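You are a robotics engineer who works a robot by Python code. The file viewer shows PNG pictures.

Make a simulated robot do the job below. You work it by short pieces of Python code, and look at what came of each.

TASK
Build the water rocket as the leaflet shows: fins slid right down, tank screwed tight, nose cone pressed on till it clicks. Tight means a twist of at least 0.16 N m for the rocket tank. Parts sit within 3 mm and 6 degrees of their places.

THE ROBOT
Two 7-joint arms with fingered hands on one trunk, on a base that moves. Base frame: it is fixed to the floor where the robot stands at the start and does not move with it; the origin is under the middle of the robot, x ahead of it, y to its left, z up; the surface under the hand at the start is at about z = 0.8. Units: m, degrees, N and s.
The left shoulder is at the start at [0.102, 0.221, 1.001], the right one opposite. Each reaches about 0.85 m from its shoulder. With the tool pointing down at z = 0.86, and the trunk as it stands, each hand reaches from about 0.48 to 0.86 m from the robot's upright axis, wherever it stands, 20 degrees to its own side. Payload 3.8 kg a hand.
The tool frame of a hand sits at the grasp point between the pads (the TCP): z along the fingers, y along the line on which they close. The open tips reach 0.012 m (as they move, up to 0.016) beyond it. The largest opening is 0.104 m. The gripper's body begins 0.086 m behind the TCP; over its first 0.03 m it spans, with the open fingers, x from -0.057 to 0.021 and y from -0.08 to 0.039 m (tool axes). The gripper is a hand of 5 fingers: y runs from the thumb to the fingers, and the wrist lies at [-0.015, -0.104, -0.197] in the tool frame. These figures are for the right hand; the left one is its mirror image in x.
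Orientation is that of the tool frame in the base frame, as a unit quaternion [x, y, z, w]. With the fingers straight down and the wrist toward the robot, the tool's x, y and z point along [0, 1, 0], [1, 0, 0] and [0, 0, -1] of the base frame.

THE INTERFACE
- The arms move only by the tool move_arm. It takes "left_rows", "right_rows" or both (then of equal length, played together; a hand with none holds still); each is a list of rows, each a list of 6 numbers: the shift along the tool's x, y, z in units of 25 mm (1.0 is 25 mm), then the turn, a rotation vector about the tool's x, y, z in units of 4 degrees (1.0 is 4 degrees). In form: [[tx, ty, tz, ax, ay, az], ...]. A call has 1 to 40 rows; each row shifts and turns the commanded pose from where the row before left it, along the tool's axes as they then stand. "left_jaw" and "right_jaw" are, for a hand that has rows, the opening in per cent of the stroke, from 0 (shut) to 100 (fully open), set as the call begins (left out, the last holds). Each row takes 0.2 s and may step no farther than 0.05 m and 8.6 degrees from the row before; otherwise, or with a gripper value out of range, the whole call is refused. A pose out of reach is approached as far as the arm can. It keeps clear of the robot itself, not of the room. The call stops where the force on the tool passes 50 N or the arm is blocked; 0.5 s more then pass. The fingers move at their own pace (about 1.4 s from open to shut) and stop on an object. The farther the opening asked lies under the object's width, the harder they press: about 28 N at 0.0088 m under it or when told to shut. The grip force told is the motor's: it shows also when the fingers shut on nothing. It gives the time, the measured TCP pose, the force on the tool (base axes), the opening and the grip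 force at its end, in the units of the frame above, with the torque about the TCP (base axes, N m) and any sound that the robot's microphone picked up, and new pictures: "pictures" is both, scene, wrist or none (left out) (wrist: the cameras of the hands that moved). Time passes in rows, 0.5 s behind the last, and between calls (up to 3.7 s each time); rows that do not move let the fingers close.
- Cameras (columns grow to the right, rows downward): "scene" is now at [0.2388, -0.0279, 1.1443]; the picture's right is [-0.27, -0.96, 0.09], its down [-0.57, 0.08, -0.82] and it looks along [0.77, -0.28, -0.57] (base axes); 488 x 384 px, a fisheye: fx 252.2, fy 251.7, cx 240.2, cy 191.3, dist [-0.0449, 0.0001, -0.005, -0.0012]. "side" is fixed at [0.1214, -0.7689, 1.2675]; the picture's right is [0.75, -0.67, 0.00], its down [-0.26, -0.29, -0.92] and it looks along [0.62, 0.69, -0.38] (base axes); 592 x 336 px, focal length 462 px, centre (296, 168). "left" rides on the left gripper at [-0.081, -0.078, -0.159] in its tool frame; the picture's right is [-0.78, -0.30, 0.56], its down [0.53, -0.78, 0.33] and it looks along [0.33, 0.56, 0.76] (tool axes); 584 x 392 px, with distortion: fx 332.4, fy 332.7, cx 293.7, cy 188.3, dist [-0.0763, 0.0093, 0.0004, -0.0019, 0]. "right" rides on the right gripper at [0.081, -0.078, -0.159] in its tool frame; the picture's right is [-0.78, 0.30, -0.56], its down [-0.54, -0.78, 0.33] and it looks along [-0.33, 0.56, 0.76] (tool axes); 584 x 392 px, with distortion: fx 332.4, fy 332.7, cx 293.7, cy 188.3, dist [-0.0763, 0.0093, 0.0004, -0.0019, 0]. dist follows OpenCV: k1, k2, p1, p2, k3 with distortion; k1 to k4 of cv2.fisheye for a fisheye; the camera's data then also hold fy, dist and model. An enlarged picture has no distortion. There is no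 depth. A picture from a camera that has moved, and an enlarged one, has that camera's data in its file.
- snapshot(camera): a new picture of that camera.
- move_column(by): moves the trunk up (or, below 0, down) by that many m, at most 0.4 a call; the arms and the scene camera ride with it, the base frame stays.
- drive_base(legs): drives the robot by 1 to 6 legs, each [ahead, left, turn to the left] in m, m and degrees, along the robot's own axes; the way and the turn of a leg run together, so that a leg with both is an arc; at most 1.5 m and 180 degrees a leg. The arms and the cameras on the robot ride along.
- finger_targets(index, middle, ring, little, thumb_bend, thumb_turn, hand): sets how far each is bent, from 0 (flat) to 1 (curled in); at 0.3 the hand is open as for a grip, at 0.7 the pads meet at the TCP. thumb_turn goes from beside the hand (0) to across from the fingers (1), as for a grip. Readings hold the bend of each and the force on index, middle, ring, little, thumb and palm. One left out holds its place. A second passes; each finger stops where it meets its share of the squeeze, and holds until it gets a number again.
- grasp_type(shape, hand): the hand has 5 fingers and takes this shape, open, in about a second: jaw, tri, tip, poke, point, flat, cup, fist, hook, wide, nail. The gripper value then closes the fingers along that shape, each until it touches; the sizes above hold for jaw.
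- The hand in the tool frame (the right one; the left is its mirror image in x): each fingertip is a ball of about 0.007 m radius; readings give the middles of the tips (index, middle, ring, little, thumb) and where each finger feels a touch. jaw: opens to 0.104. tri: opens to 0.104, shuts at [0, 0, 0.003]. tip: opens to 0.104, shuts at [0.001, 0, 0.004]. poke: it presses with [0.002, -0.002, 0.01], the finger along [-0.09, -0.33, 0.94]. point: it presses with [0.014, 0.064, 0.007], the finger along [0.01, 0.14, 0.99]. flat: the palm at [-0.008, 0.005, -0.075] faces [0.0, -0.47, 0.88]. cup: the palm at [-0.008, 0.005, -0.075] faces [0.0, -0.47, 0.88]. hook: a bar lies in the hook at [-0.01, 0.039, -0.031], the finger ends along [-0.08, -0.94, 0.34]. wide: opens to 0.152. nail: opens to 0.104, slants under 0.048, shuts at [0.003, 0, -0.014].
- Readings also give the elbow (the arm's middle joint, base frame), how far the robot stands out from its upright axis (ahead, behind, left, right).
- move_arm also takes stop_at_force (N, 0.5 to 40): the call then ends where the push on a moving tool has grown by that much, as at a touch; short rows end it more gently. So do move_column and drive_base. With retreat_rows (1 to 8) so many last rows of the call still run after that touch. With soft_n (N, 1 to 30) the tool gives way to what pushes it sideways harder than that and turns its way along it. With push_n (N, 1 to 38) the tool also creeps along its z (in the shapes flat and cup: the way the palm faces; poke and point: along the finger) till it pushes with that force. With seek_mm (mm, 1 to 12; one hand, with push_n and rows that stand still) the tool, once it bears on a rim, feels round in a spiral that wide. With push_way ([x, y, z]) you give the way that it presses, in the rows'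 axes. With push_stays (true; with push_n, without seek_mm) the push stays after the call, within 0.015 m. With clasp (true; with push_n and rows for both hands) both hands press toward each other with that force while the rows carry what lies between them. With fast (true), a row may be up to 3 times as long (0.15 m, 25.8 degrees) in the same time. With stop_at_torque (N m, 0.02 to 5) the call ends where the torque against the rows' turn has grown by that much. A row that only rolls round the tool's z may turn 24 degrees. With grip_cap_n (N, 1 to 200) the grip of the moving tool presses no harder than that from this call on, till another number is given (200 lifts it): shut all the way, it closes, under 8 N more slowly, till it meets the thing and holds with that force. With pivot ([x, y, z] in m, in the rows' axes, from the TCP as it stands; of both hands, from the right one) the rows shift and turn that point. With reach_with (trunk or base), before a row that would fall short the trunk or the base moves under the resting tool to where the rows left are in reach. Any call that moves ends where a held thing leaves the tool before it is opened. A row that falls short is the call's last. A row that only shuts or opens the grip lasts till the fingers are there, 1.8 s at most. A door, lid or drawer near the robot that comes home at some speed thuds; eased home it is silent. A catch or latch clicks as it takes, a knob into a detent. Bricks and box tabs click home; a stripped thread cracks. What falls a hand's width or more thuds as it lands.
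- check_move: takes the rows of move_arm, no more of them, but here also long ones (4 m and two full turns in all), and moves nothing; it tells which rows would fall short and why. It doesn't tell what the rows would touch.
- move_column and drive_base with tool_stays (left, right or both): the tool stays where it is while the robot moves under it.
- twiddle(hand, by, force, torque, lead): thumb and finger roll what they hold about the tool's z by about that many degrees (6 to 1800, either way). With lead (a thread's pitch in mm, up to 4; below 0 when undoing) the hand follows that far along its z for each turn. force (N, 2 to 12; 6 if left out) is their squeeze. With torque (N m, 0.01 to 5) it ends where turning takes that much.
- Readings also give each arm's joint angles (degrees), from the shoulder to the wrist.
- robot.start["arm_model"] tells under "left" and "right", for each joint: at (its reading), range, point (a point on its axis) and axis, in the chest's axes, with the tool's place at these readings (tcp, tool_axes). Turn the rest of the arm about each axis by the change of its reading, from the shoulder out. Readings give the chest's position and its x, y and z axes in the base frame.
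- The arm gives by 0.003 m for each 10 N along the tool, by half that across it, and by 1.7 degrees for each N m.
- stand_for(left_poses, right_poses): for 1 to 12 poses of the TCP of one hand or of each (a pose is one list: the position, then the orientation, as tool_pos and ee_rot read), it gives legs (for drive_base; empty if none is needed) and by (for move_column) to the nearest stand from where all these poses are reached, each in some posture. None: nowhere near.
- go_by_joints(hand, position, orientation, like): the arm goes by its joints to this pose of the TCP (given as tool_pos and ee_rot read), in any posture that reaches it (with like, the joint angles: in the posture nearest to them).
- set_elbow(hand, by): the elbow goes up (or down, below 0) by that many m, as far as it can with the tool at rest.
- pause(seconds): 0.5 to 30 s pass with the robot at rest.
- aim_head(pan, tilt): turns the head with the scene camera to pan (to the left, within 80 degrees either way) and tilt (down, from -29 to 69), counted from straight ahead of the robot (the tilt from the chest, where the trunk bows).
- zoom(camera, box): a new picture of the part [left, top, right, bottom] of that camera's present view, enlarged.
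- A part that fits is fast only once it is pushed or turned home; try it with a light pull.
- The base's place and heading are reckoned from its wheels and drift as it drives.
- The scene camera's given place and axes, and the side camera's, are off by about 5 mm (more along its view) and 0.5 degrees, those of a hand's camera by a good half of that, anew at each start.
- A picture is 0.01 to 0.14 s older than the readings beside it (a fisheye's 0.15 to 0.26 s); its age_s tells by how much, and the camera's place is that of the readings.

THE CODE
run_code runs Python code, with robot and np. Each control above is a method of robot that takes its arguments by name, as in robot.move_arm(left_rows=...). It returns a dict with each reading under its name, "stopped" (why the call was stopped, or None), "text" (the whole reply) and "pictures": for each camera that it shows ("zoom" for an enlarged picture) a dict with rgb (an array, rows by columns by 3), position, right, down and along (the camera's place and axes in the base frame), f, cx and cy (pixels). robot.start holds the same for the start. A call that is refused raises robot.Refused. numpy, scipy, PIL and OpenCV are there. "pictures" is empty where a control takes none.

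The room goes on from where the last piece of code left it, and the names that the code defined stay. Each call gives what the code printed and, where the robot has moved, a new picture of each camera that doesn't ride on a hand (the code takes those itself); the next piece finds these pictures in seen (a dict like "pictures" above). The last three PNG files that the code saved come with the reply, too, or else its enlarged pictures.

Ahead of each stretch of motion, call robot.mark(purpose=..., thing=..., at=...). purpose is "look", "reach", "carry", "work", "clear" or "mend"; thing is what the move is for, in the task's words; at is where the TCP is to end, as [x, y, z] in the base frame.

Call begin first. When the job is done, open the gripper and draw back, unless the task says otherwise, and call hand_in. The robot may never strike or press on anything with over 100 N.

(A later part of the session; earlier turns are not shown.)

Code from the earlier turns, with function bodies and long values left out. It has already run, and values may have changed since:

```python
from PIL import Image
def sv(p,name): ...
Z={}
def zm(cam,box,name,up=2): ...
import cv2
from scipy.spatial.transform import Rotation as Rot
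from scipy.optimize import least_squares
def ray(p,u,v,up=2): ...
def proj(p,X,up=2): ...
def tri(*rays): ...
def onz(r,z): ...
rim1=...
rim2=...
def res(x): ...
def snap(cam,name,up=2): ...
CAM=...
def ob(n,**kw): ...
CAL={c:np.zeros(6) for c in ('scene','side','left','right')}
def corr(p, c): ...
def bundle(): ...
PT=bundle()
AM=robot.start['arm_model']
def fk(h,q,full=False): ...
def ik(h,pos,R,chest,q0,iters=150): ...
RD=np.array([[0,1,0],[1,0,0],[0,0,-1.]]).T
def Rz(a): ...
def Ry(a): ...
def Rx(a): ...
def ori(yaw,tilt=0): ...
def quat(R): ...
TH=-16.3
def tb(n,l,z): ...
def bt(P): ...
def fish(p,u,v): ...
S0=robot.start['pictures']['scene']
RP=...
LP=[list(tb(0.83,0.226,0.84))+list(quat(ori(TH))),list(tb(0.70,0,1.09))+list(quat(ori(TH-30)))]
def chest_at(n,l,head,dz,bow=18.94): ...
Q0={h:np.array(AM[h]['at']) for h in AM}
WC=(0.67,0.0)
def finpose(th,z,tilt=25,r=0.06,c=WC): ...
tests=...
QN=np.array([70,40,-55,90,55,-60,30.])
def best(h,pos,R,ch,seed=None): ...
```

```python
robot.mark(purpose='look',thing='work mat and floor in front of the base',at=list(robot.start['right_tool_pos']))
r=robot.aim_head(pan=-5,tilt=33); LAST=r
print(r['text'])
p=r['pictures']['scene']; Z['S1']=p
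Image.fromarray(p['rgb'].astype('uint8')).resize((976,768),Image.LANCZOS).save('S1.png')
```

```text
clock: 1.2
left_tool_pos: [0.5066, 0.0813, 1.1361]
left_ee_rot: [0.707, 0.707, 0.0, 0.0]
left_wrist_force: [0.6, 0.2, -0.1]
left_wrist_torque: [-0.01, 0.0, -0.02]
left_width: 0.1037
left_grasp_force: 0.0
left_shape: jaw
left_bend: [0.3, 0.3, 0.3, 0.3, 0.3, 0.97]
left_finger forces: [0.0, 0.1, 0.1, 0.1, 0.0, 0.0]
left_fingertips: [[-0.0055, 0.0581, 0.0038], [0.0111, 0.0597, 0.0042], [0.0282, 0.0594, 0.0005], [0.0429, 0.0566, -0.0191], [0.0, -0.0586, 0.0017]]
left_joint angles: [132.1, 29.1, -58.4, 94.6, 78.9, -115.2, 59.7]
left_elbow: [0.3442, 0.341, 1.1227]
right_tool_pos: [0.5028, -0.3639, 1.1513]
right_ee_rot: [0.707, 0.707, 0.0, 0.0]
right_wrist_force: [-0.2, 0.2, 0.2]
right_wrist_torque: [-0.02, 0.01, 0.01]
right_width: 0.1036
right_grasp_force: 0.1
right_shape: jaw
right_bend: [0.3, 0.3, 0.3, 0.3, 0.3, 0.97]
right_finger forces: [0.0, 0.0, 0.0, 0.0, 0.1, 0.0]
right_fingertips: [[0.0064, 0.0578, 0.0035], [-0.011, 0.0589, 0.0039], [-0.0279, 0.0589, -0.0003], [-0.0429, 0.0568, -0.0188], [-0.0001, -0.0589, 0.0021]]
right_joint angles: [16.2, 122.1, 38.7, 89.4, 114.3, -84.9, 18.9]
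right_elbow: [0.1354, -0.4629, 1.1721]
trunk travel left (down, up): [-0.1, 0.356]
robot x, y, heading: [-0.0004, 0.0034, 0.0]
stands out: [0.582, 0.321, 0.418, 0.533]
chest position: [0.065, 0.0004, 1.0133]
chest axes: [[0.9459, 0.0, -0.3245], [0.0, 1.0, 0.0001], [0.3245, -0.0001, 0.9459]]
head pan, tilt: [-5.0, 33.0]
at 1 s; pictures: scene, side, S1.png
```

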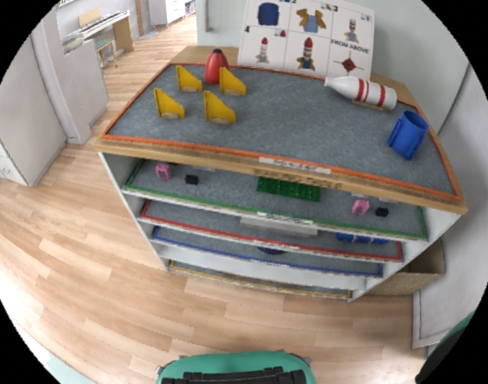

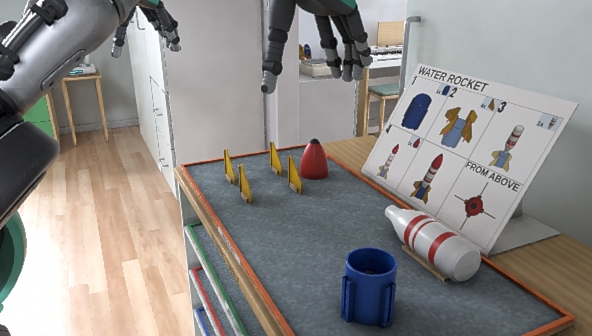

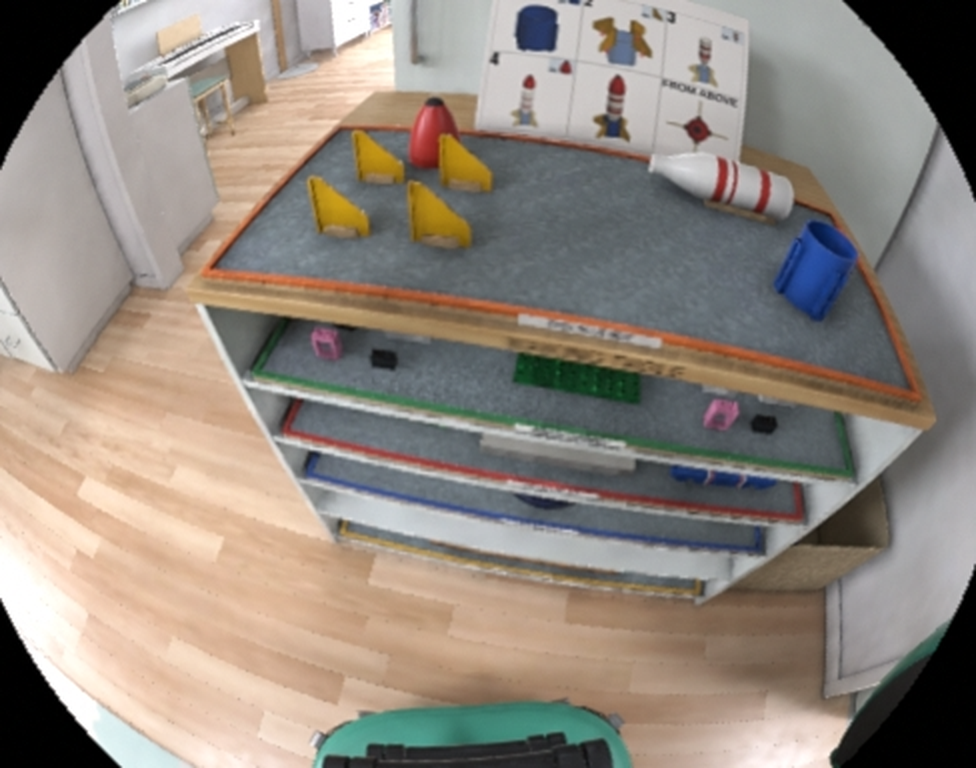

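```python
p=Z['S1']
for z in (0.15,0.3,0.45):
    print(z,[np.round(onz(fish(p,*u),z),3) for u in [(245,351),(157,370),(309,360),(181,356),(284,350)]])
print('feet',[bt(onz(fish(p,*u),0)) for u in [(167,271),(349,302),(412,347),(411,294)]])
print('top',[bt(onz(fish(p,*u),0.785)) for u in [(96,150),(280,182),(464,213)]])
for n,l,hd,dz in [(0.15,0.08,0,0.15),(0.15,0.12,0,0.15),(0.15,0.04,8,0.15)]:
  for WC in [(0.68,-0.04),(0.68,0.02)]:
    ch=chest_at(n,l,hd,dz); print('---',n,l,hd,dz,WC)
    T={'tail2':tests['tail2'],'finC':tests['finC'],'finA':tests['finA'],'tank':tests['tank'],'cone':tests['cone']}
    for th,tl in [(225,25),(315,25),(405,10),(405,25)]: T[f'f{th}_{tl}']=('right',*finpose(th,0.93,tl,c=WC))
    for y in (120,-50): T[f'top{y}']=('right',tb(*WC,1.0),ori(TH+y))
    for y in (120,90,30,0): T[f'tk{y}']=('right',tb(*WC,1.02),ori(TH+y,-45))
    for th in (45,90,135): T[f'hold{th}']=('left',tb(WC[0]+0.065*np.cos(np.radians(th)),WC[1]+0.065*np.sin(np.radians(th)),0.855),ori(TH+th-90,-45))
    T['coneon']=('left',tb(*WC,1.07),ori(TH-40))
    for k,(h,pp,R) in T.items():
        f,m,e,q=best(h,pp,R,ch); print(f'{k:8s} err {e*1000:5.1f} margin {-m:5.1f}',np.round(q))
```

```text
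3. -58.  -5.]
cone     err   0.0 margin  46.5 [ 76.  36. -63.  88.  37. -68.  49.]
f225_25  err   0.0 margin   1.1 [  61.   59.  -54.  143.   26. -100.  118.]
f315_25  err   0.0 margin  43.2 [ 70.  51. -45.  92.  98. -72. -10.]
f405_10  err   0.0 margin   9.2 [ 102.   16.  -82.   49.  116. -106.  -93.]
f405_25  err  45.7 margin   0.0 [ 104.   -3.  -83.   19.  110. -115.  -98.]
top120   err   0.0 margin  20.9 [100.  42. -69.  86. 118. -94. -72.]
top-50   err   0.0 margin  13.2 [ 132.   33. -106.  113.   77. -102.  125.]
tk120    err   0.0 margin  26.3 [ 63.  60. -33. 118. 107. -64. -93.]
tk90     err   0.0 margin  10.2 [ 78.  70. -53. 134.  73. -48. -41.]
tk30     err   0.0 margin  13.9 [119.  40. -95. 130.  42. -98.  41.]
tk0      err   0.0 margin  11.5 [ 139.   20. -115.  112.   69. -103.   70.]
hold45   err   0.0 margin  39.4 [ 67.  16. -50.  69.  91. -63.  -3.]
hold90   err   0.0 margin  29.1 [ 45.  32. -50. 115.  26. -50.  76.]
hold135  err   0.0 margin  22.8 [ 18.  -0. -52. 118. -43. -80. 105.]
coneon   err   0.0 margin  38.0 [114.  15. -76.  96.  72. -77.  42.]
--- 0.15 0.08 0 0.15 (0.68, 0.02)
tail2    err   0.0 margin  38.1 [ 50.  84. -41. 106. 106. -52. -40.]
finC     err   0.0 margin  22.3 [ 77.  -1. -73.  75.  25. -63.  83.]
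finA     err   0.0 margin  26.1 [ 65.   3. -74. 100.  12. -79.  90.]
tank     err   0.0 margin  55.4 [ 58.  41. -22.  57.  93. -58.  -5.]
cone     err   0.0 margin  46.5 [ 76.  36. -63.  88.  37. -68.  49.]
f225_25  err   0.0 margin   5.4 [  68.   45.  -63.  139.   22. -109.  122.]
f315_25  err   0.0 margin  46.0 [ 73.  46. -49.  94.  93. -69.  -2.]
f405_10  err   0.0 margin   9.6 [ 102.    5.  -79.   41.  113. -105.  -92.]
f405_25  err  36.2 margin   0.0 [ 102.  -11.  -70.   14.   97. -115.  -95.]
top120   err   0.0 margin  23.5 [ 99.  33. -69.  84. 115. -92. -67.]
top-50   err   0.0 margin  14.5 [ 134.   21. -107.  106.   82. -101.  130.]
tk120    err   0.0 margin  25.4 [ 72.  54. -45. 119. 100. -60. -84.]
tk90     err   0.0 margin  11.3 [ 83.  58. -59. 133.  61. -55. -30.]
tk30     err   0.0 margin  17.6 [ 126.   26. -101.  123.   48.  -97.   49.]
tk0      err   0.0 margin  12.0 [ 139.    8. -114.  103.   74. -103.   71.]
hold45   err   0.0 margin  46.2 [ 65.  23. -46.  73.  94. -67.  -6.]
hold90   err   0.0 margin  25.6 [ 42.  43. -46. 118.  35. -45.  73.]
hold135  err   0.0 margin  17.0 [ 13.   7. -45. 127. -38. -77. 101.]
coneon   err   0.0 margin  37.6 [112.  26. -74. 105.  74. -77.  39.]
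--- 0.15 0.12 0 0.15 (0.68, -0.04)
tail2    err   0.0 margin  43.4 [ 49.  86. -40. 101. 112. -53. -49.]
finC     err   0.0 margin  29.0 [ 73.   6. -69.  83.  25. -65.  80.]
finA     err   0.0 margin  32.9 [ 61.  10. -71. 107.  12. -80.  88.]
tank     err   0.0 margin  46.2 [ 61.  40. -19.  48.  94. -63. -12.]
cone     err   0.0 margin  44.5 [ 78.  31. -65.  86.  35. -70.  52.]
f225_25  err   3.0 margin   0.0 [ 53.  68. -45. 144.  29. -92. 116.]
f315_25  err   0.0 margin  41.1 [ 69.  54. -43.  89. 101. -74. -15.]
f405_10  err   0.0 margin   8.4 [ 103.   21.  -83.   52.  118. -107.  -96.]
f405_25  err  44.7 margin   0.0 [ 105.   -1.  -93.   14.  117. -115. -104.]
top120   err   0.0 margin  18.8 [100.  46. -70.  86. 120. -96. -76.]
top-50   err   0.0 margin  12.1 [ 130.   41. -105.  117.   73. -103.  121.]
tk120    err   0.0 margin  28.1 [ 56.  64. -25. 116. 111. -68. -99.]
tk90     err   0.0 margin  10.8 [ 74.  79. -50. 133.  83. -43. -51.]
tk30     err   0.0 margin  10.0 [112.  50. -89. 134.  38. -97.  35.]
tk0      err   0.0 margin  10.4 [ 137.   28. -114.  117.   63. -105.   67.]
hold45   err   0.0 margin  34.4 [ 70.  11. -53.  65.  90. -61.  -2.]
hold90   err   0.0 margin  32.7 [ 47.  25. -53. 111.  21. -53.  79.]
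hold135  err   0.0 margin  18.3 [ 22.  -5. -56. 111. -45. -82. 109.]
coneon   err   0.0 margin  30.6 [115.   8. -77.  90.  71. -76.  43.]
--- 0.15 0.12 0 0.15 (0.68, 0.02)
tail2    err   0.0 margin  43.4 [ 49.  86. -40. 101. 112. -53. -49.]
finC     err   0.0 margin  29.0 [ 73.   6. -69.  83.  25. -65.  80.]
finA     err   0.0 margin  32.9 [ 61.  10. -71. 107.  12. -80.  88.]
tank     err   0.0 margin  46.2 [ 61.  40. -19.  48.  94. -63. -12.]
cone     err   0.0 margin  44.5 [ 78.  31. -65.  86.  35. -70.  52.]
f225_25  err   0.0 margin   2.2 [  65.   54.  -58.  142.   25. -103.  120.]
f315_25  err   0.0 margin  44.2 [ 71.  49. -46.  93.  96. -71.  -7.]
f405_10  err   0.0 margin   9.5 [ 102.   12.  -81.   47.  116. -106.  -92.]
f405_25  err  43.9 margin   0.0 [ 103.   -6.  -76.   16.  103. -115.  -97.]
top120   err   0.0 margin  21.8 [ 99.  39. -69.  85. 117. -93. -70.]
top-50   err   0.0 margin  13.6 [ 133.   29. -107.  111.   79. -101.  127.]
tk120    err   0.0 margin  25.8 [ 66.  59. -37. 118. 105. -63. -90.]
tk90     err   0.0 margin  10.3 [ 80.  66. -55. 134.  69. -50. -37.]
tk30     err   0.0 margin  16.2 [122.  36. -98. 128.  44. -98.  44.]
tk0      err   0.0 margin  11.8 [ 139.   15. -115.  109.   71. -103.   71.]
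hold45   err   0.0 margin  41.7 [ 67.  19. -48.  70.  92. -65.  -4.]
hold90   err   0.0 margin  27.7 [ 44.  35. -48. 116.  29. -49.  75.]
hold135  err   0.0 margin  22.7 [ 16.   2. -50. 121. -42. -79. 104.]
coneon   err   0.0 margin  37.9 [113.  19. -75.  99.  72. -77.  42.]
--- 0.15 0.04 8 0.15 (0.68, -0.04)
tail2    err   0.0 margin  29.2 [ 60.  99. -59. 115. 113. -40. -39.]
finC     err   0.0 margin  26.1 [ 75.   3. -69.  77.  21. -67.  86.]
finA     err   0.0 margin  27.7 [ 63.   5. -71.  99.   9. -82.  93.]
tank     err   0.0 margin  63.8 [ 42.  51. -15.  72.  96. -51.   3.]
cone     err   0.0 margin  49.7 [ 79.  27. -64.  79.  39. -65.  41.]
f225_25  err  26.3 margin   0.0 [  59.   62.  -53.  144.   26. -105.  125.]
f315_25  err   0.0 margin  43.2 [ 61.  61. -39. 101.  98. -67.  -4.]
f405_10  err   0.0 margin  13.2 [ 100.   27.  -79.   61.  117. -102.  -86.]
f405_25  err   0.0 margin   0.3 [ 103.   12.  -86.   37.  119. -115.  -87.]
top120   err   0.0 margin  23.5 [ 95.  50. -65.  94. 117. -92. -66.]
top-50   err   0.0 margin  10.6 [ 135.   37. -109.  117.   80. -104.  131.]
tk120    err   0.0 margin  19.0 [ 59.  74. -32. 125. 110. -54. -90.]
tk90     err   0.0 margin   4.1 [ 76.  78. -52. 140.  67. -47. -31.]
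tk30     err   0.0 margin  11.4 [ 124.   43. -100.  133.   46. -102.   48.]
tk0      err   0.0 margin   9.3 [ 141.   22. -118.  114.   73. -106.   75.]
hold45   err   0.0 margin  31.4 [ 72.   8. -53.  59.  94. -67. -10.]
hold90   err   0.0 margin  33.8 [ 50.  29. -54. 110.  34. -48.  69.]
hold135  err   0.0 margin  24.9 [ 21.   2. -54. 118. -37. -78. 103.]
coneon   err   0.0 margin  33.5 [113.  10. -75.  93.  74. -75.  36.]
--- 0.15 0.04 8 0.15 (0.68, 0.02)
tail2    err   0.0 margin  29.2 [ 60.  99. -59. 115. 113. -40. -39.]
finC     err   0.0 margin  26.1 [ 75.   3. -69.  77.  21. -67.  86.]
finA     err   0.0 margin  27.7 [ 63.   5. -71.  99.   9. -82.  93.]
tank     err   0.0 margin  63.8 [ 42.  51. -15.  72.  96. -51.   3.]
cone     err   0.0 margin  49.7 [ 79.  27. -64.  79.  39. -65.  41.]
f225_25  err   0.0 margin   0.9 [  70.   48.  -65.  141.   23. -114.  130.]
f315_25  err   0.0 margin  42.1 [ 67.  55. -45. 102.  92. -65.   4.]
f405_10  err   0.0 margin  13.8 [ 100.   17.  -77.   53.  115. -101.  -84.]
f405_25  err  21.0 margin   0.0 [ 103.   -7.  -78.   11.  107. -115.  -93.]
top120   err   0.0 margin  26.0 [ 96.  41. -65.  91. 114. -89. -61.]
top-50   err   0.0 margin  12.6 [ 136.   25. -110.  109.   85. -102.  135.]
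tk120    err   0.0 margin  19.0 [ 71.  64. -44. 125.  98. -54. -77.]
tk90     err   0.0 margin   6.4 [ 82.  63. -58. 138.  56. -57. -21.]
tk30     err   0.0 margin  15.1 [ 131.   28. -105.  124.   53. -100.   56.]
tk0      err   0.0 margin  10.2 [ 141.   10. -117.  104.   79. -105.   76.]
hold45   err   0.0 margin  37.8 [ 71.  15. -49.  61.  96. -71. -13.]
hold90   err   0.0 margin  31.3 [ 48.  38. -50. 113.  44. -44.  63.]
hold135  err   0.0 margin  18.1 [ 17.  10. -47. 126. -31. -75.  99.]
coneon   err   0.0 margin  39.4 [111.  21. -73. 101.  75. -76.  32.]
at 1 s; pictures: none, as the robot has not moved
```

```python
p=Z['S1']
for z in (0.15,0.3,0.45):
    print(z,[np.round(onz(fish(p,*u),z),3) for u in [(245,351),(157,370),(309,360),(181,356),(284,350)]])
print('feet',[bt(onz(fish(p,*u),0)) for u in [(167,271),(349,302),(412,347),(411,294)]])
print('top',[bt(onz(fish(p,*u),0.785)) for u in [(96,150),(280,182),(464,213)]])
# tail and socket, tank from corrected cameras
def C(name): return corr(Z[name],CAL[CAM[name]])
rim3=[(436,330),(445,250),(480,195),(540,135),(610,100),(670,93),(740,105),(810,145),(870,220),(903,300),(906,370),(890,460),(850,530),(780,585),(700,611),(620,607),(550,575),(490,510),(450,430)]
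def res(x):
    out=[]
    for n,pp,up in (('t1',rim1,2),('t2',rim2,3),('t3',rim3,2)):
        for u in pp:
            P=onz(ray(C(n),*u,up=up),x[2]); out.append(np.hypot(P[0]-x[0],P[1]-x[1])-x[3])
    return out
s=least_squares(res,[0.56,-0.42,0.9,0.035]);print('rim',s.x,np.abs(s.fun).max(),bt(s.x[:3])); TAILC=s.x[:2]
so=[(489,375),(505,310),(550,270),(600,259),(660,280),(697,325),(707,375),(690,440),(650,480),(600,493),(540,475),(503,430)]
si=[(506,375),(520,322),(555,290),(600,282),(650,302),(675,340),(682,380),(668,432),(635,467),(590,478),(545,458),(517,422)]
for pp in (so,si):
    f=lambda x:[np.hypot(*(onz(ray(C('t3'),*u),x[0])[:2]-TAILC))-x[1] for u in pp]
    s=least_squares(f,[0.85,0.015]);print('socket',s.x,np.abs(s.fun).max())
zc=0.8083+0.033
for u in [(254,137),(327,76),(298,192),(368,122),(385,388),(560,224),(424,432),(599,268),(630,648),(800,488),(712,735),(884,580),(745,740),(884,615)]: print(u,bt(onz(ray(C('tank3'),*u),zc)))
```

```text
0.15 [array([ 0.243, -0.054,  0.15 ]), array([0.162, 0.28 , 0.15 ]), array([ 0.167, -0.289,  0.15 ]), array([0.228, 0.184, 0.15 ]), array([ 0.228, -0.198,  0.15 ])]
0.3 [array([ 0.241, -0.047,  0.3  ]), array([0.172, 0.235, 0.3  ]), array([ 0.177, -0.245,  0.3  ]), array([0.228, 0.154, 0.3  ]), array([ 0.228, -0.169,  0.3  ])]
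0.45 [array([ 0.239, -0.04 ,  0.45 ]), array([0.183, 0.191, 0.45 ]), array([ 0.186, -0.202,  0.45 ]), array([0.229, 0.124, 0.45 ]), array([ 0.228, -0.139,  0.45 ])]
feet [array([0.5387, 0.4448, 0.    ]), array([ 0.5439, -0.4409,  0.    ]), array([ 0.2873, -0.8635,  0.    ]), array([ 0.5995, -0.8451,  0.    ])]
top [array([0.5241, 0.4388, 0.785 ]), array([0.5167, 0.0359, 0.785 ]), array([ 0.5356, -0.4393,  0.785 ])]
rim [ 0.5703 -0.4292  0.8924  0.036 ] 0.001399085868373534 [ 0.6679 -0.2519  0.8924]
socket [0.8632 0.0171] 0.00046755062664248503
socket [0.8613 0.014 ] 0.0003386168532355134
(254, 137) [ 0.8283 -0.0622  0.8413]
(327, 76) [ 0.8595 -0.0602  0.8413]
(298, 192) [ 0.8266 -0.0798  0.8413]
(368, 122) [ 0.8592 -0.076   0.8413]
(385, 388) [ 0.8047 -0.1317  0.8413]
(560, 224) [ 0.8851 -0.1289  0.8413]
(424, 432) [ 0.8041 -0.1465  0.8413]
(599, 268) [ 0.8849 -0.1451  0.8413]
(630, 648) [ 0.8048 -0.2237  0.8413]
(800, 488) [ 0.8854 -0.2291  0.8413]
(712, 735) [ 0.8049 -0.2556  0.8413]
(884, 580) [ 0.8856 -0.2655  0.8413]
(745, 740) [ 0.8116 -0.2634  0.8413]
(884, 615) [ 0.8767 -0.272   0.8413]
at 1 s; pictures: none, as the robot has not moved
```

```python
from scipy.spatial.transform import Slerp
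from scipy.ndimage import gaussian_filter1d
def pose(h,r=None):
    r=r or LAST; return np.array(r[h+'_tool_pos']),Rot.from_quat(r[h+'_ee_rot']).as_matrix()
def show(r,hs=('right',)):
    print('t',r.get('clock'),'stopped',r['stopped'])
    for h in hs:
        p,R=pose(h,r); Rt=Rz(-TH)@R
        print(h,'pos(table)',bt(p),'y-axis',np.round(Rt[:,1],3),'z-axis',np.round(Rt[:,2],3))
        print('  F',r[h+'_wrist_force'],'T',r[h+'_wrist_torque'],'w',r[h+'_width'],'grip',r[h+'_grasp_force'],'ff',r[h+'_finger forces'],'q',r[h+'_joint angles'])
    known=('clock','left_','right_','trunk','robot x','stands','chest','head')
    ex=[l for l in r['text'].split('\n') if not l.startswith(known)]
    if ex: print(ex)
def do(r,hs=('right',)):
    global LAST; LAST=r; show(r,hs); return r
def samples(start,wps,v=0.04,w=7.5,n=None,rnd=0.6):
    P=[start[0]]+[np.array(a[0]) for a in wps]; R=[start[1]]+[a[1] for a in wps]
    d=[max(np.linalg.norm(P[i+1]-P[i])/(wps[i][2] if len(wps[i])>2 else v),np.degrees(Rot.from_matrix(R[i].T@R[i+1]).magnitude())/w,1e-3) for i in range(len(wps))]
    s=np.r_[0,np.cumsum(d)]; L=s[-1]
    N=n or max(2,int(np.ceil(L+1.5)))
    t=np.linspace(0,1,N*20+1); ra=min(0.5,1.5/N); vel=np.minimum(1,np.minimum(t,1-t)/ra+0.02); u=np.r_[0,np.cumsum((vel[1:]+vel[:-1])/2)]; u=u/u[-1]*L
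    PP=np.stack([np.interp(u,s,np.array(P)[:,k]) for k in range(3)],1)
    Q=Slerp(s,Rot.from_matrix(np.array(R)))(np.clip(u,0,L)).as_quat()
    for i in range(1,len(Q)):
        if Q[i]@Q[i-1]<0: Q[i]*=-1
    if len(wps)>1 and rnd>0:
        PP=gaussian_filter1d(PP,rnd*20,axis=0,mode='nearest'); Q=gaussian_filter1d(Q,rnd*20,axis=0,mode='nearest')
    out=[(PP[i],Rot.from_quat(Q[i]).as_matrix()) for i in range(20,N*20+1,20)]; out[-1]=(P[-1],R[-1]); return out
def torows(start,S):
    rows=[];p,R=start
    for p2,R2 in S:
        rows.append([float(x) for x in np.r_[R.T@(p2-p)/0.025,np.degrees(Rot.from_matrix(R.T@R2).as_rotvec())/4]]); p,R=p2,R2
    return rows
def plan(h,wps,**k): st=pose(h); return torows(st,samples(st,wps,**k))
robot.mark(purpose='reach',thing='tail piece',at=list(tb(0.668,-0.252,0.877)))
r=do(robot.move_column(by=0.15,tool_stays='both'),('left','right')); print(r['chest position'],r['chest axes'])
r=do(robot.drive_base(legs=[[0.150,0.056,-16.3]]),('left','right')); print(r['chest position'],r['chest axes'],r['robot x, y, heading'],r['stands out'])
```

```text
t 4.0 stopped None
left pos(table) [0.4628 0.2215 1.1353] y-axis [ 0.96   0.281 -0.001] z-axis [-0.001 -0.002 -1.   ]
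  F [-0.6, -0.2, 0.0] T [-0.03, 0.0, 0.01] w 0.1037 grip 0.0 ff [0.0, 0.0, 0.1, 0.1, 0.0, 0.0] q [104.4, 38.6, -71.2, 108.2, 68.5, -96.5, 64.7]
right pos(table) [ 0.5848 -0.2092  1.1493] y-axis [ 0.96   0.281 -0.003] z-axis [-0.003 -0.001 -1.   ]
  F [-0.1, -0.1, -0.2] T [0.01, 0.04, 0.02] w 0.1037 grip 0.1 ff [0.1, 0.0, 0.0, 0.0, 0.0, 0.0] q [-2.8, 113.8, 25.1, 104.7, 101.0, -63.5, 26.3]
[0.0042, -0.0004, 1.1745] [[0.9932, 0.0, -0.1164], [0.0, 1.0, 0.0001], [0.1164, -0.0001, 0.9932]]
t 5.7 stopped None
left pos(table) [0.6442 0.1652 1.1353] y-axis [ 1.     0.013 -0.002] z-axis [-0.002  0.001 -1.   ]
  F [-0.2, 0.0, -0.2] T [0.01, 0.06, -0.01] w 0.1037 grip 0.1 ff [0.0, 0.0, 0.0, 0.0, 0.0, 0.0] q [104.5, 38.5, -71.2, 108.1, 68.6, -96.6, 64.6]
right pos(table) [ 0.6485 -0.2797  1.1501] y-axis [ 1.     0.013 -0.004] z-axis [-0.004  0.001 -1.   ]
  F [0.5, -0.2, -0.2] T [-0.01, 0.03, 0.0] w 0.1037 grip 0.2 ff [0.0, 0.0, 0.0, 0.1, 0.1, 0.1] q [-2.7, 113.8, 25.1, 104.6, 101.1, -63.6, 26.3]
[0.1597, 0.0318, 1.1759] [[0.957, -0.2646, -0.1186], [0.2664, 0.9639, -0.0005], [0.1144, -0.0311, 0.9929]] [0.1538, 0.0297, -15.6] [0.585, 0.375, 0.452, 0.557]
at 6 s; pictures: scene, side
```

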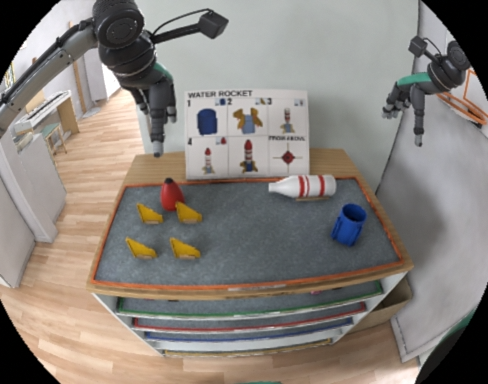

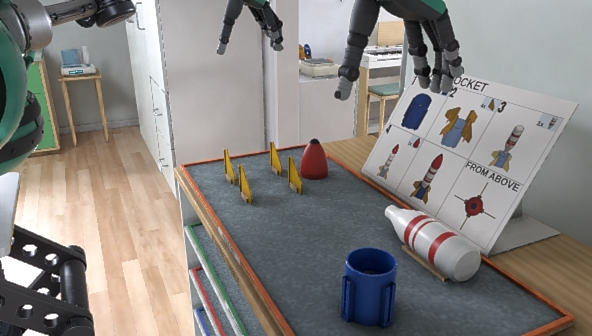

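```python
def chest(r=None):
    r=r or LAST; M=np.array(r['chest axes']).T; U,_,V=np.linalg.svd(M); return np.array(r['chest position']),U@V
ch=chest(); 
for h in ('left','right'):
    T,R=fk(h,LAST[h+'_joint angles']); print(h,ch[0]+ch[1]@T-pose(h)[0])
for dn,WC in [(0,(0.66,0.0)),(0.05,(0.68,0.0))]:
    c2=(ch[0]+tb(dn,0,0),ch[1]); print('---',dn,WC)
    T={'tail2':tests['tail2'],'finC':tests['finC'],'finA':tests['finA'],'tank':tests['tank'],'cone':tests['cone']}
    for th,tl in [(270,25),(360,25)]: T[f'f{th}_{tl}']=('right',*finpose(th,0.855,tl,c=WC))
    for y in (120,-50): T[f'top{y}']=('right',tb(*WC,1.03),ori(TH+y))
    for y in (120,90,30,0): T[f'tk{y}']=('right',tb(*WC,1.05),ori(TH+y,-45))
    for th in (90,): T[f'hold{th}']=('left',tb(WC[0]+0.065*np.cos(np.radians(th)),WC[1]+0.065*np.sin(np.radians(th)),0.855),ori(TH+th-90,-45))
    T['coneon']=('left',tb(*WC,1.09),ori(TH-40))
    for k,(h,pp,R) in T.items():
        f,m,e,q=best(h,pp,R,c2); print(f'{k:8s} err {e*1000:5.1f} margin {-m:5.1f}',np.round(q))
RP=[list(tests[k][1])+list(quat(tests[k][2])) for k in ('finC','tank','tail2')]
print(robot.stand_for(right_poses=RP,left_poses=[list(tests['cone'][1])+list(quat(tests['cone'][2]))])['text'])
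```

```text
left [ 0.0005 -0.0001  0.0008]
right [-0.0007 -0.0004  0.0013]
--- 0 (0.66, 0.0)
tail2    err   0.0 margin  54.1 [ 47.  68. -44.  90.  97. -59. -42.]
finC     err   0.0 margin  14.9 [ 71.  -8. -75.  51.  34. -50.  75.]
finA     err   0.0 margin  24.8 [ 58.   2. -73.  85.  17. -68.  87.]
tank     err  12.0 margin   0.0 [ 76.  23. -24.   2.  92. -60. -33.]
cone     err   0.0 margin  46.4 [ 69.  23. -64.  62.  39. -59.  38.]
f270_25  err   0.0 margin  31.8 [ 43.  57. -52. 112.  47. -49.  61.]
f360_25  err  22.6 margin   4.3 [ 82.   0. -58.   6.  96. -96. -77.]
top120   err   0.0 margin  19.2 [ 91.  29. -71.  69. 116. -96. -75.]
top-50   err   0.0 margin  16.4 [ 121.   22. -108.   98.   80.  -99.  121.]
tk120    err   0.0 margin  36.4 [ 62.  50. -43. 108. 102. -65. -90.]
tk90     err   0.0 margin  20.6 [ 74.  57. -60. 123.  68. -52. -39.]
tk30     err   0.0 margin  21.2 [110.  31. -97. 116.  45. -94.  41.]
tk0      err   0.0 margin  14.5 [ 125.   10. -115.   96.   70. -100.   64.]
hold90   err   0.0 margin  39.5 [ 39.  36. -52. 105.  39. -41.  68.]
coneon   err   0.0 margin  40.5 [100.  19. -75.  91.  74. -75.  32.]
--- 0.05 (0.68, 0.0)
tail2    err   0.0 margin  42.1 [ 41.  80. -45. 102. 103. -51. -41.]
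finC     err   0.0 margin  20.7 [ 65.  -2. -74.  68.  26. -58.  82.]
finA     err   0.0 margin  26.1 [ 52.   3. -74.  94.  12. -75.  90.]
tank     err   0.0 margin  45.9 [ 49.  37. -22.  48.  93. -58. -11.]
cone     err   0.0 margin  51.1 [ 65.  32. -65.  80.  37. -64.  46.]
f270_25  err   0.0 margin  25.3 [ 40.  62. -52. 119.  44. -49.  65.]
f360_25  err   0.0 margin  19.9 [ 77.   8. -60.  25.  99. -95. -68.]
top120   err   0.0 margin  21.5 [ 90.  34. -70.  80. 117. -94. -70.]
top-50   err   0.0 margin  16.3 [ 124.   24. -110.  105.   83.  -99.  126.]
tk120    err   0.0 margin  29.1 [ 60.  55. -42. 115. 102. -63. -87.]
tk90     err   0.0 margin  14.1 [ 73.  61. -60. 130.  67. -52. -34.]
tk30     err   0.0 margin  20.0 [ 115.   31. -101.  122.   48.  -95.   46.]
tk0      err   0.0 margin  14.5 [ 129.   10. -116.  102.   74. -100.   69.]
hold90   err   0.0 margin  33.0 [ 35.  38. -51. 111.  34. -42.  72.]
coneon   err   0.0 margin  39.9 [101.  21. -76.  98.  74. -75.  37.]
legs: [[0.075, 0.0, 0.0], [0.0, 0.0, 15.0]]
by: -0.1
at 6 s; pictures: scene, side
```

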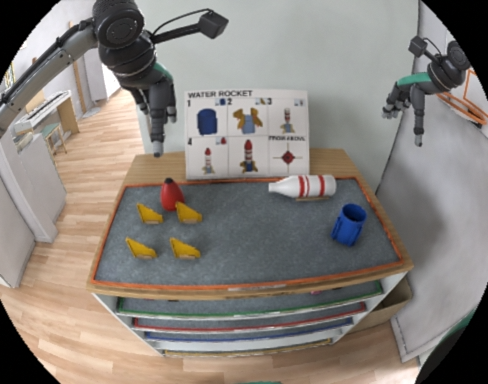

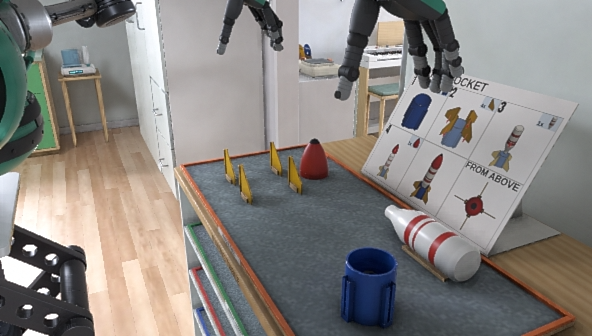

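```python
r=do(robot.drive_base(legs=[[0.065,0.0,0.0]]),('left','right')); print(r['chest position'],r['robot x, y, heading'],r['stands out'])
snap('right','R1'); snap('left','L1'); snap('scene','S2');
```

```text
t 6.8 stopped None
left pos(table) [0.7113 0.1654 1.134 ] y-axis [ 1.     0.014 -0.003] z-axis [-0.003  0.002 -1.   ]
  F [-0.3, 0.5, 0.0] T [-0.02, 0.05, -0.01] w 0.1037 grip 0.0 ff [0.0, 0.0, 0.1, 0.0, 0.0, 0.1] q [104.5, 38.5, -71.2, 108.1, 68.6, -96.6, 64.6]
right pos(table) [ 0.7155 -0.2794  1.1503] y-axis [ 1.     0.013 -0.007] z-axis [-0.007  0.    -1.   ]
  F [0.1, -0.5, -1.9] T [0.01, 0.07, -0.01] w 0.1037 grip 0.1 ff [0.0, 0.0, 0.0, 0.0, 0.0, 0.0] q [-2.8, 113.9, 25.1, 104.6, 101.2, -63.6, 26.2]
[0.224, 0.0128, 1.1764] [0.2195, 0.0129, -15.3] [0.586, 0.38, 0.452, 0.558]
at 7 s; pictures: scene, side, R1.png, L1.png, S2.png
```

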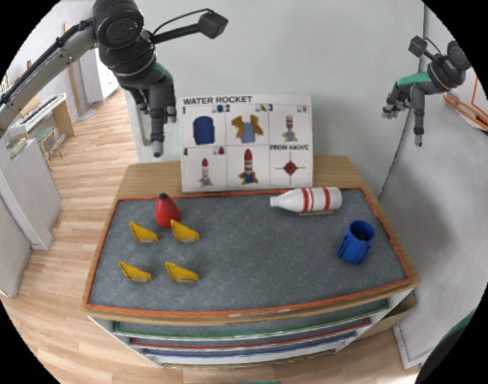

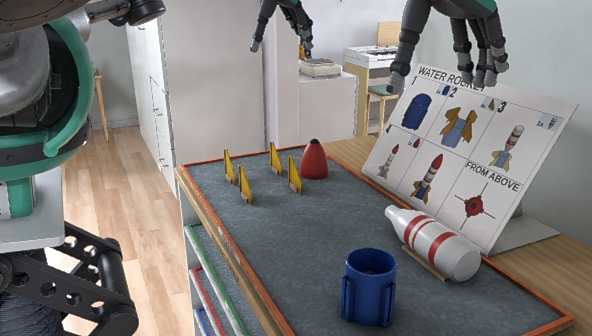

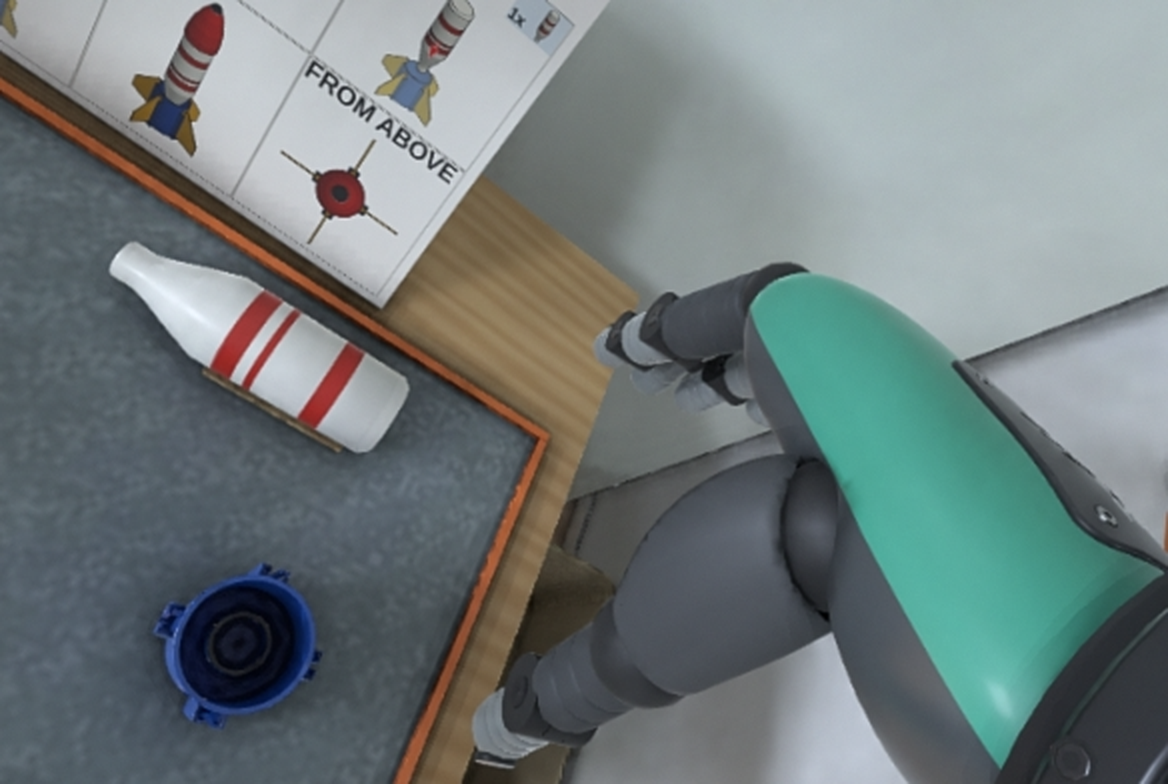

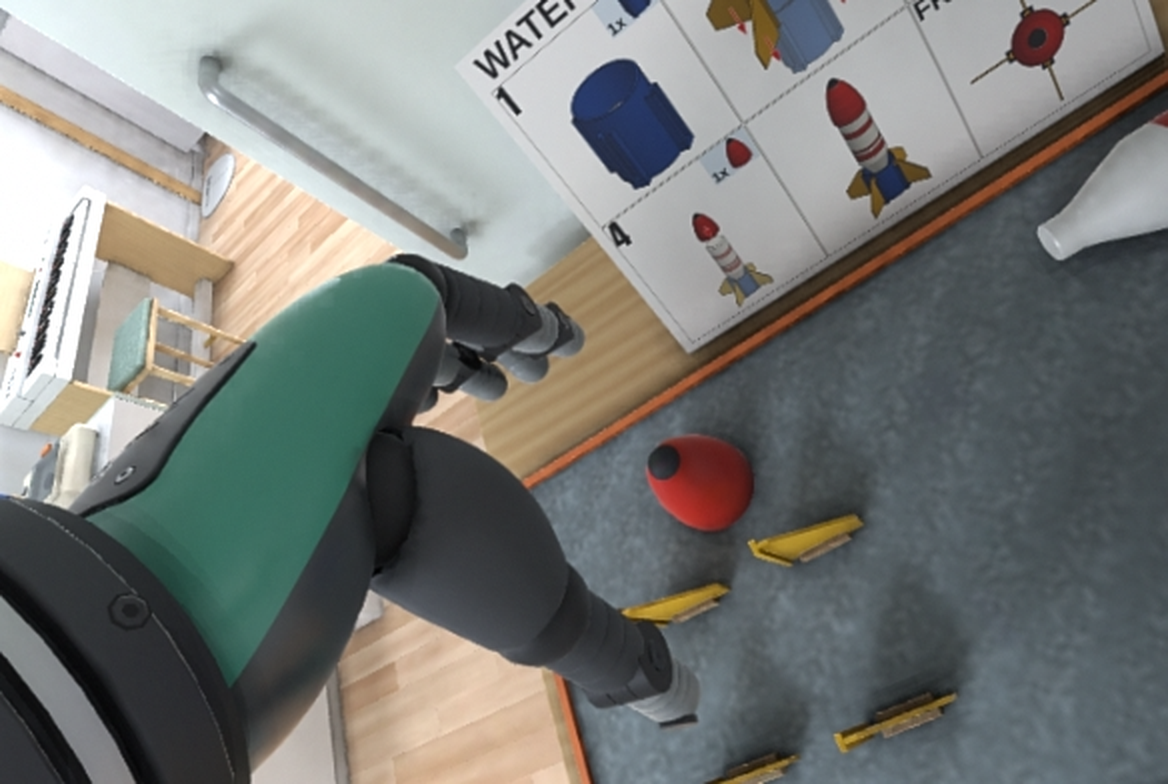

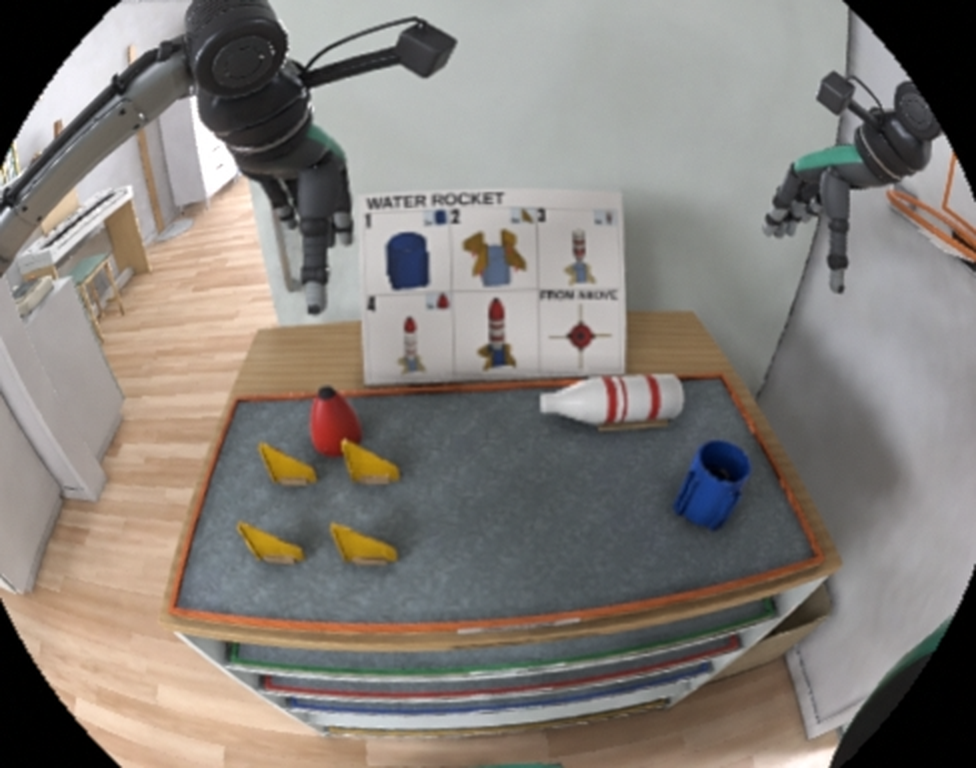

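```python
zm('right',[72,278,166,368],'t4'); zm('scene',[330,213,384,269],'t5'); zm('scene',[112,188,208,288],'fins5');
```

```text
at 7 s; pictures: t4.png, t5.png, fins5.png
```

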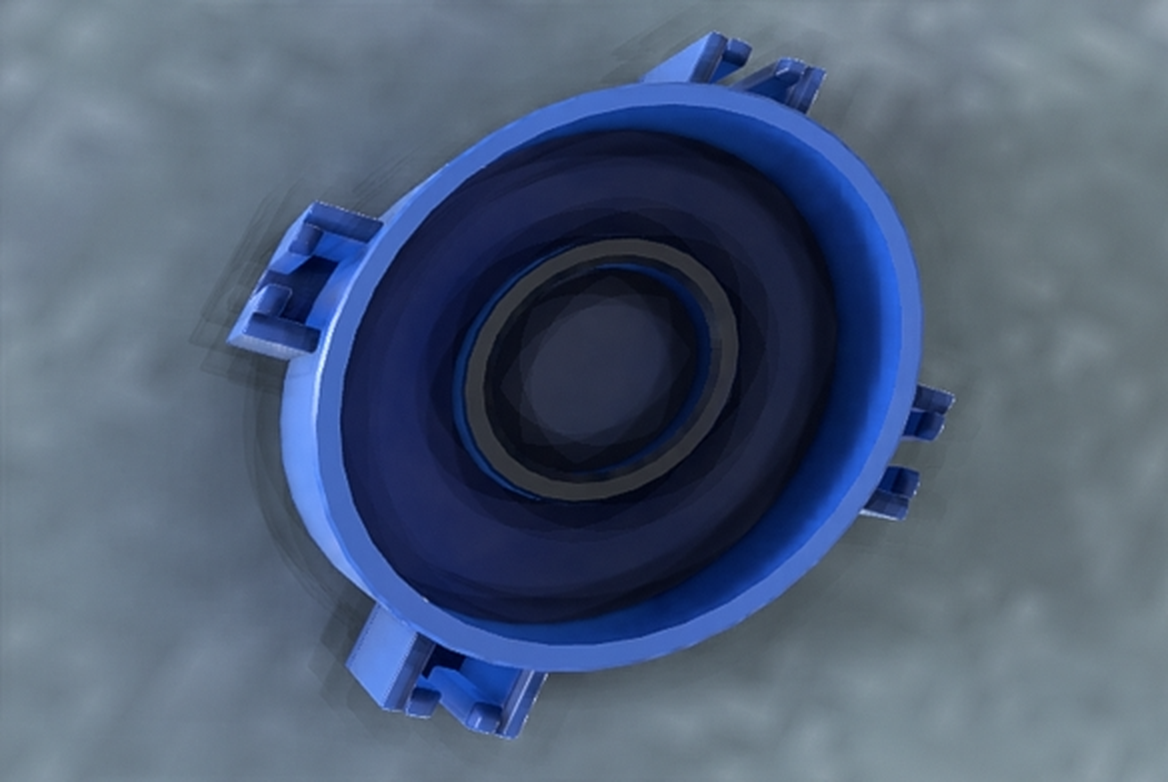

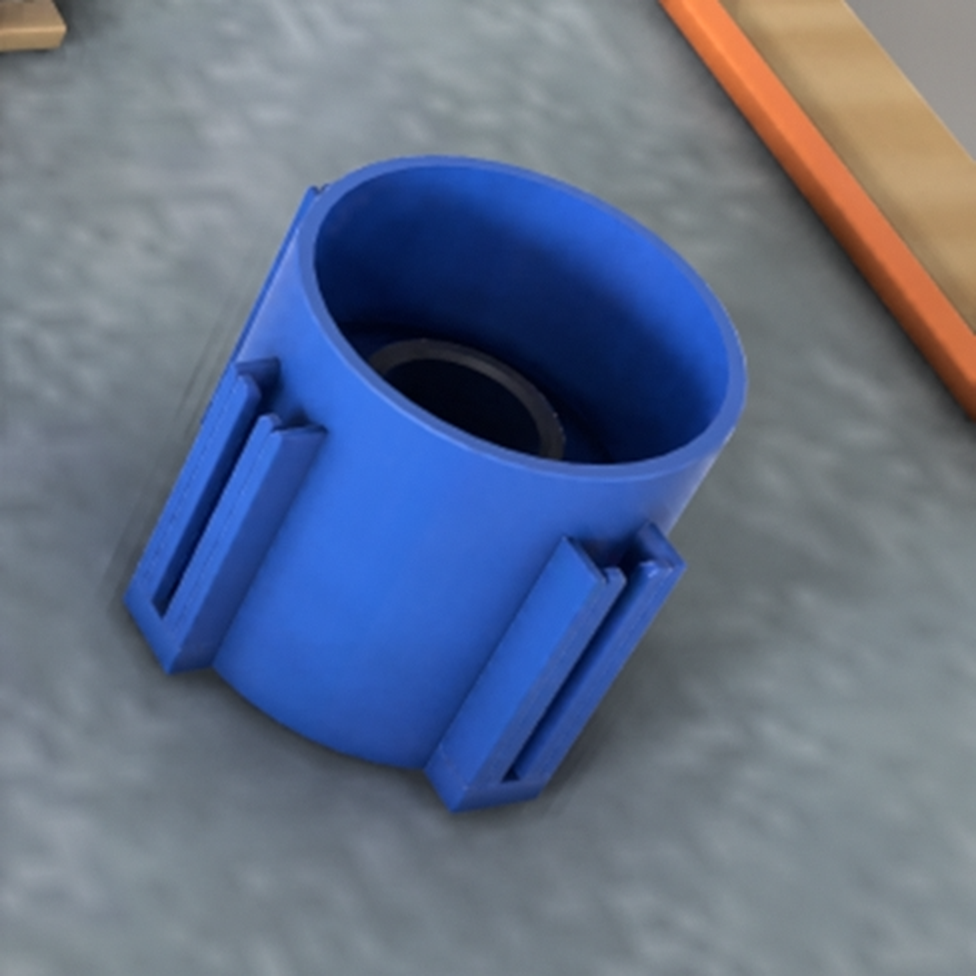

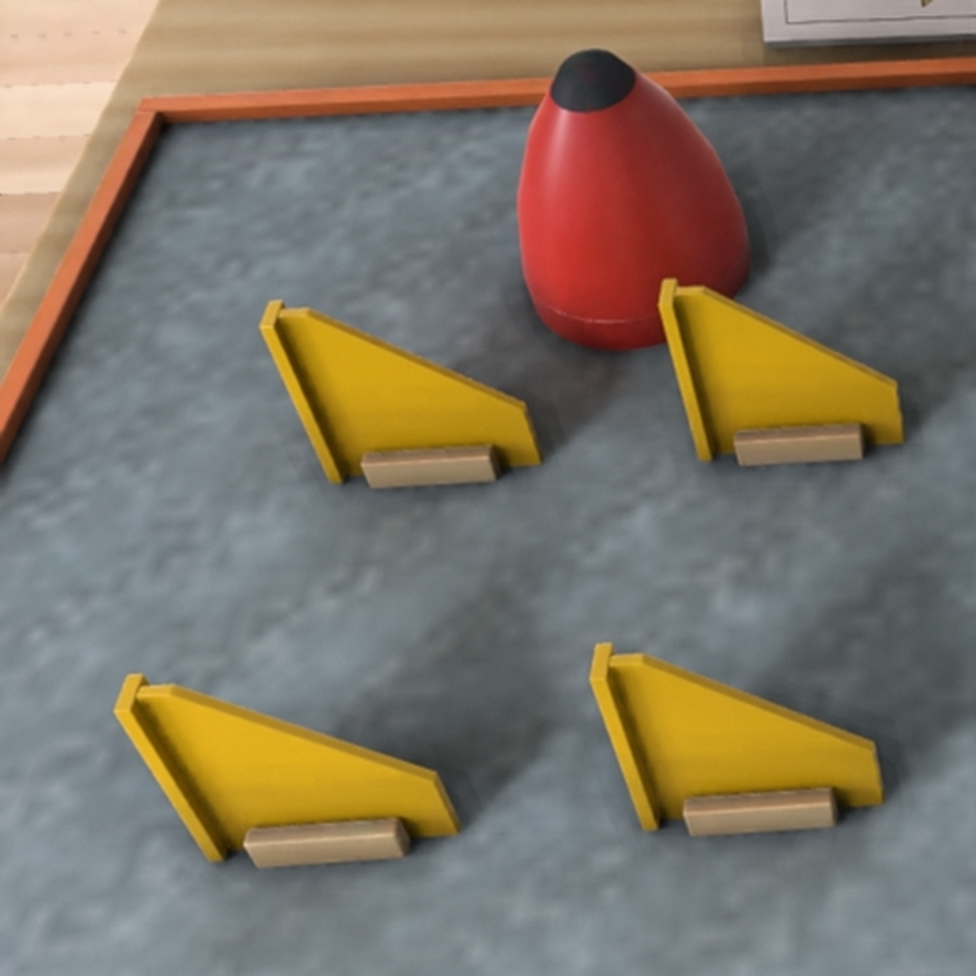

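```python
zm('left',[305,212,490,390],'fins6'); zm('right',[48,112,212,232],'tank4'); zm('scene',[264,170,348,232],'tank5');
```

```text
at 7 s; pictures: fins6.png, tank4.png, tank5.png
```

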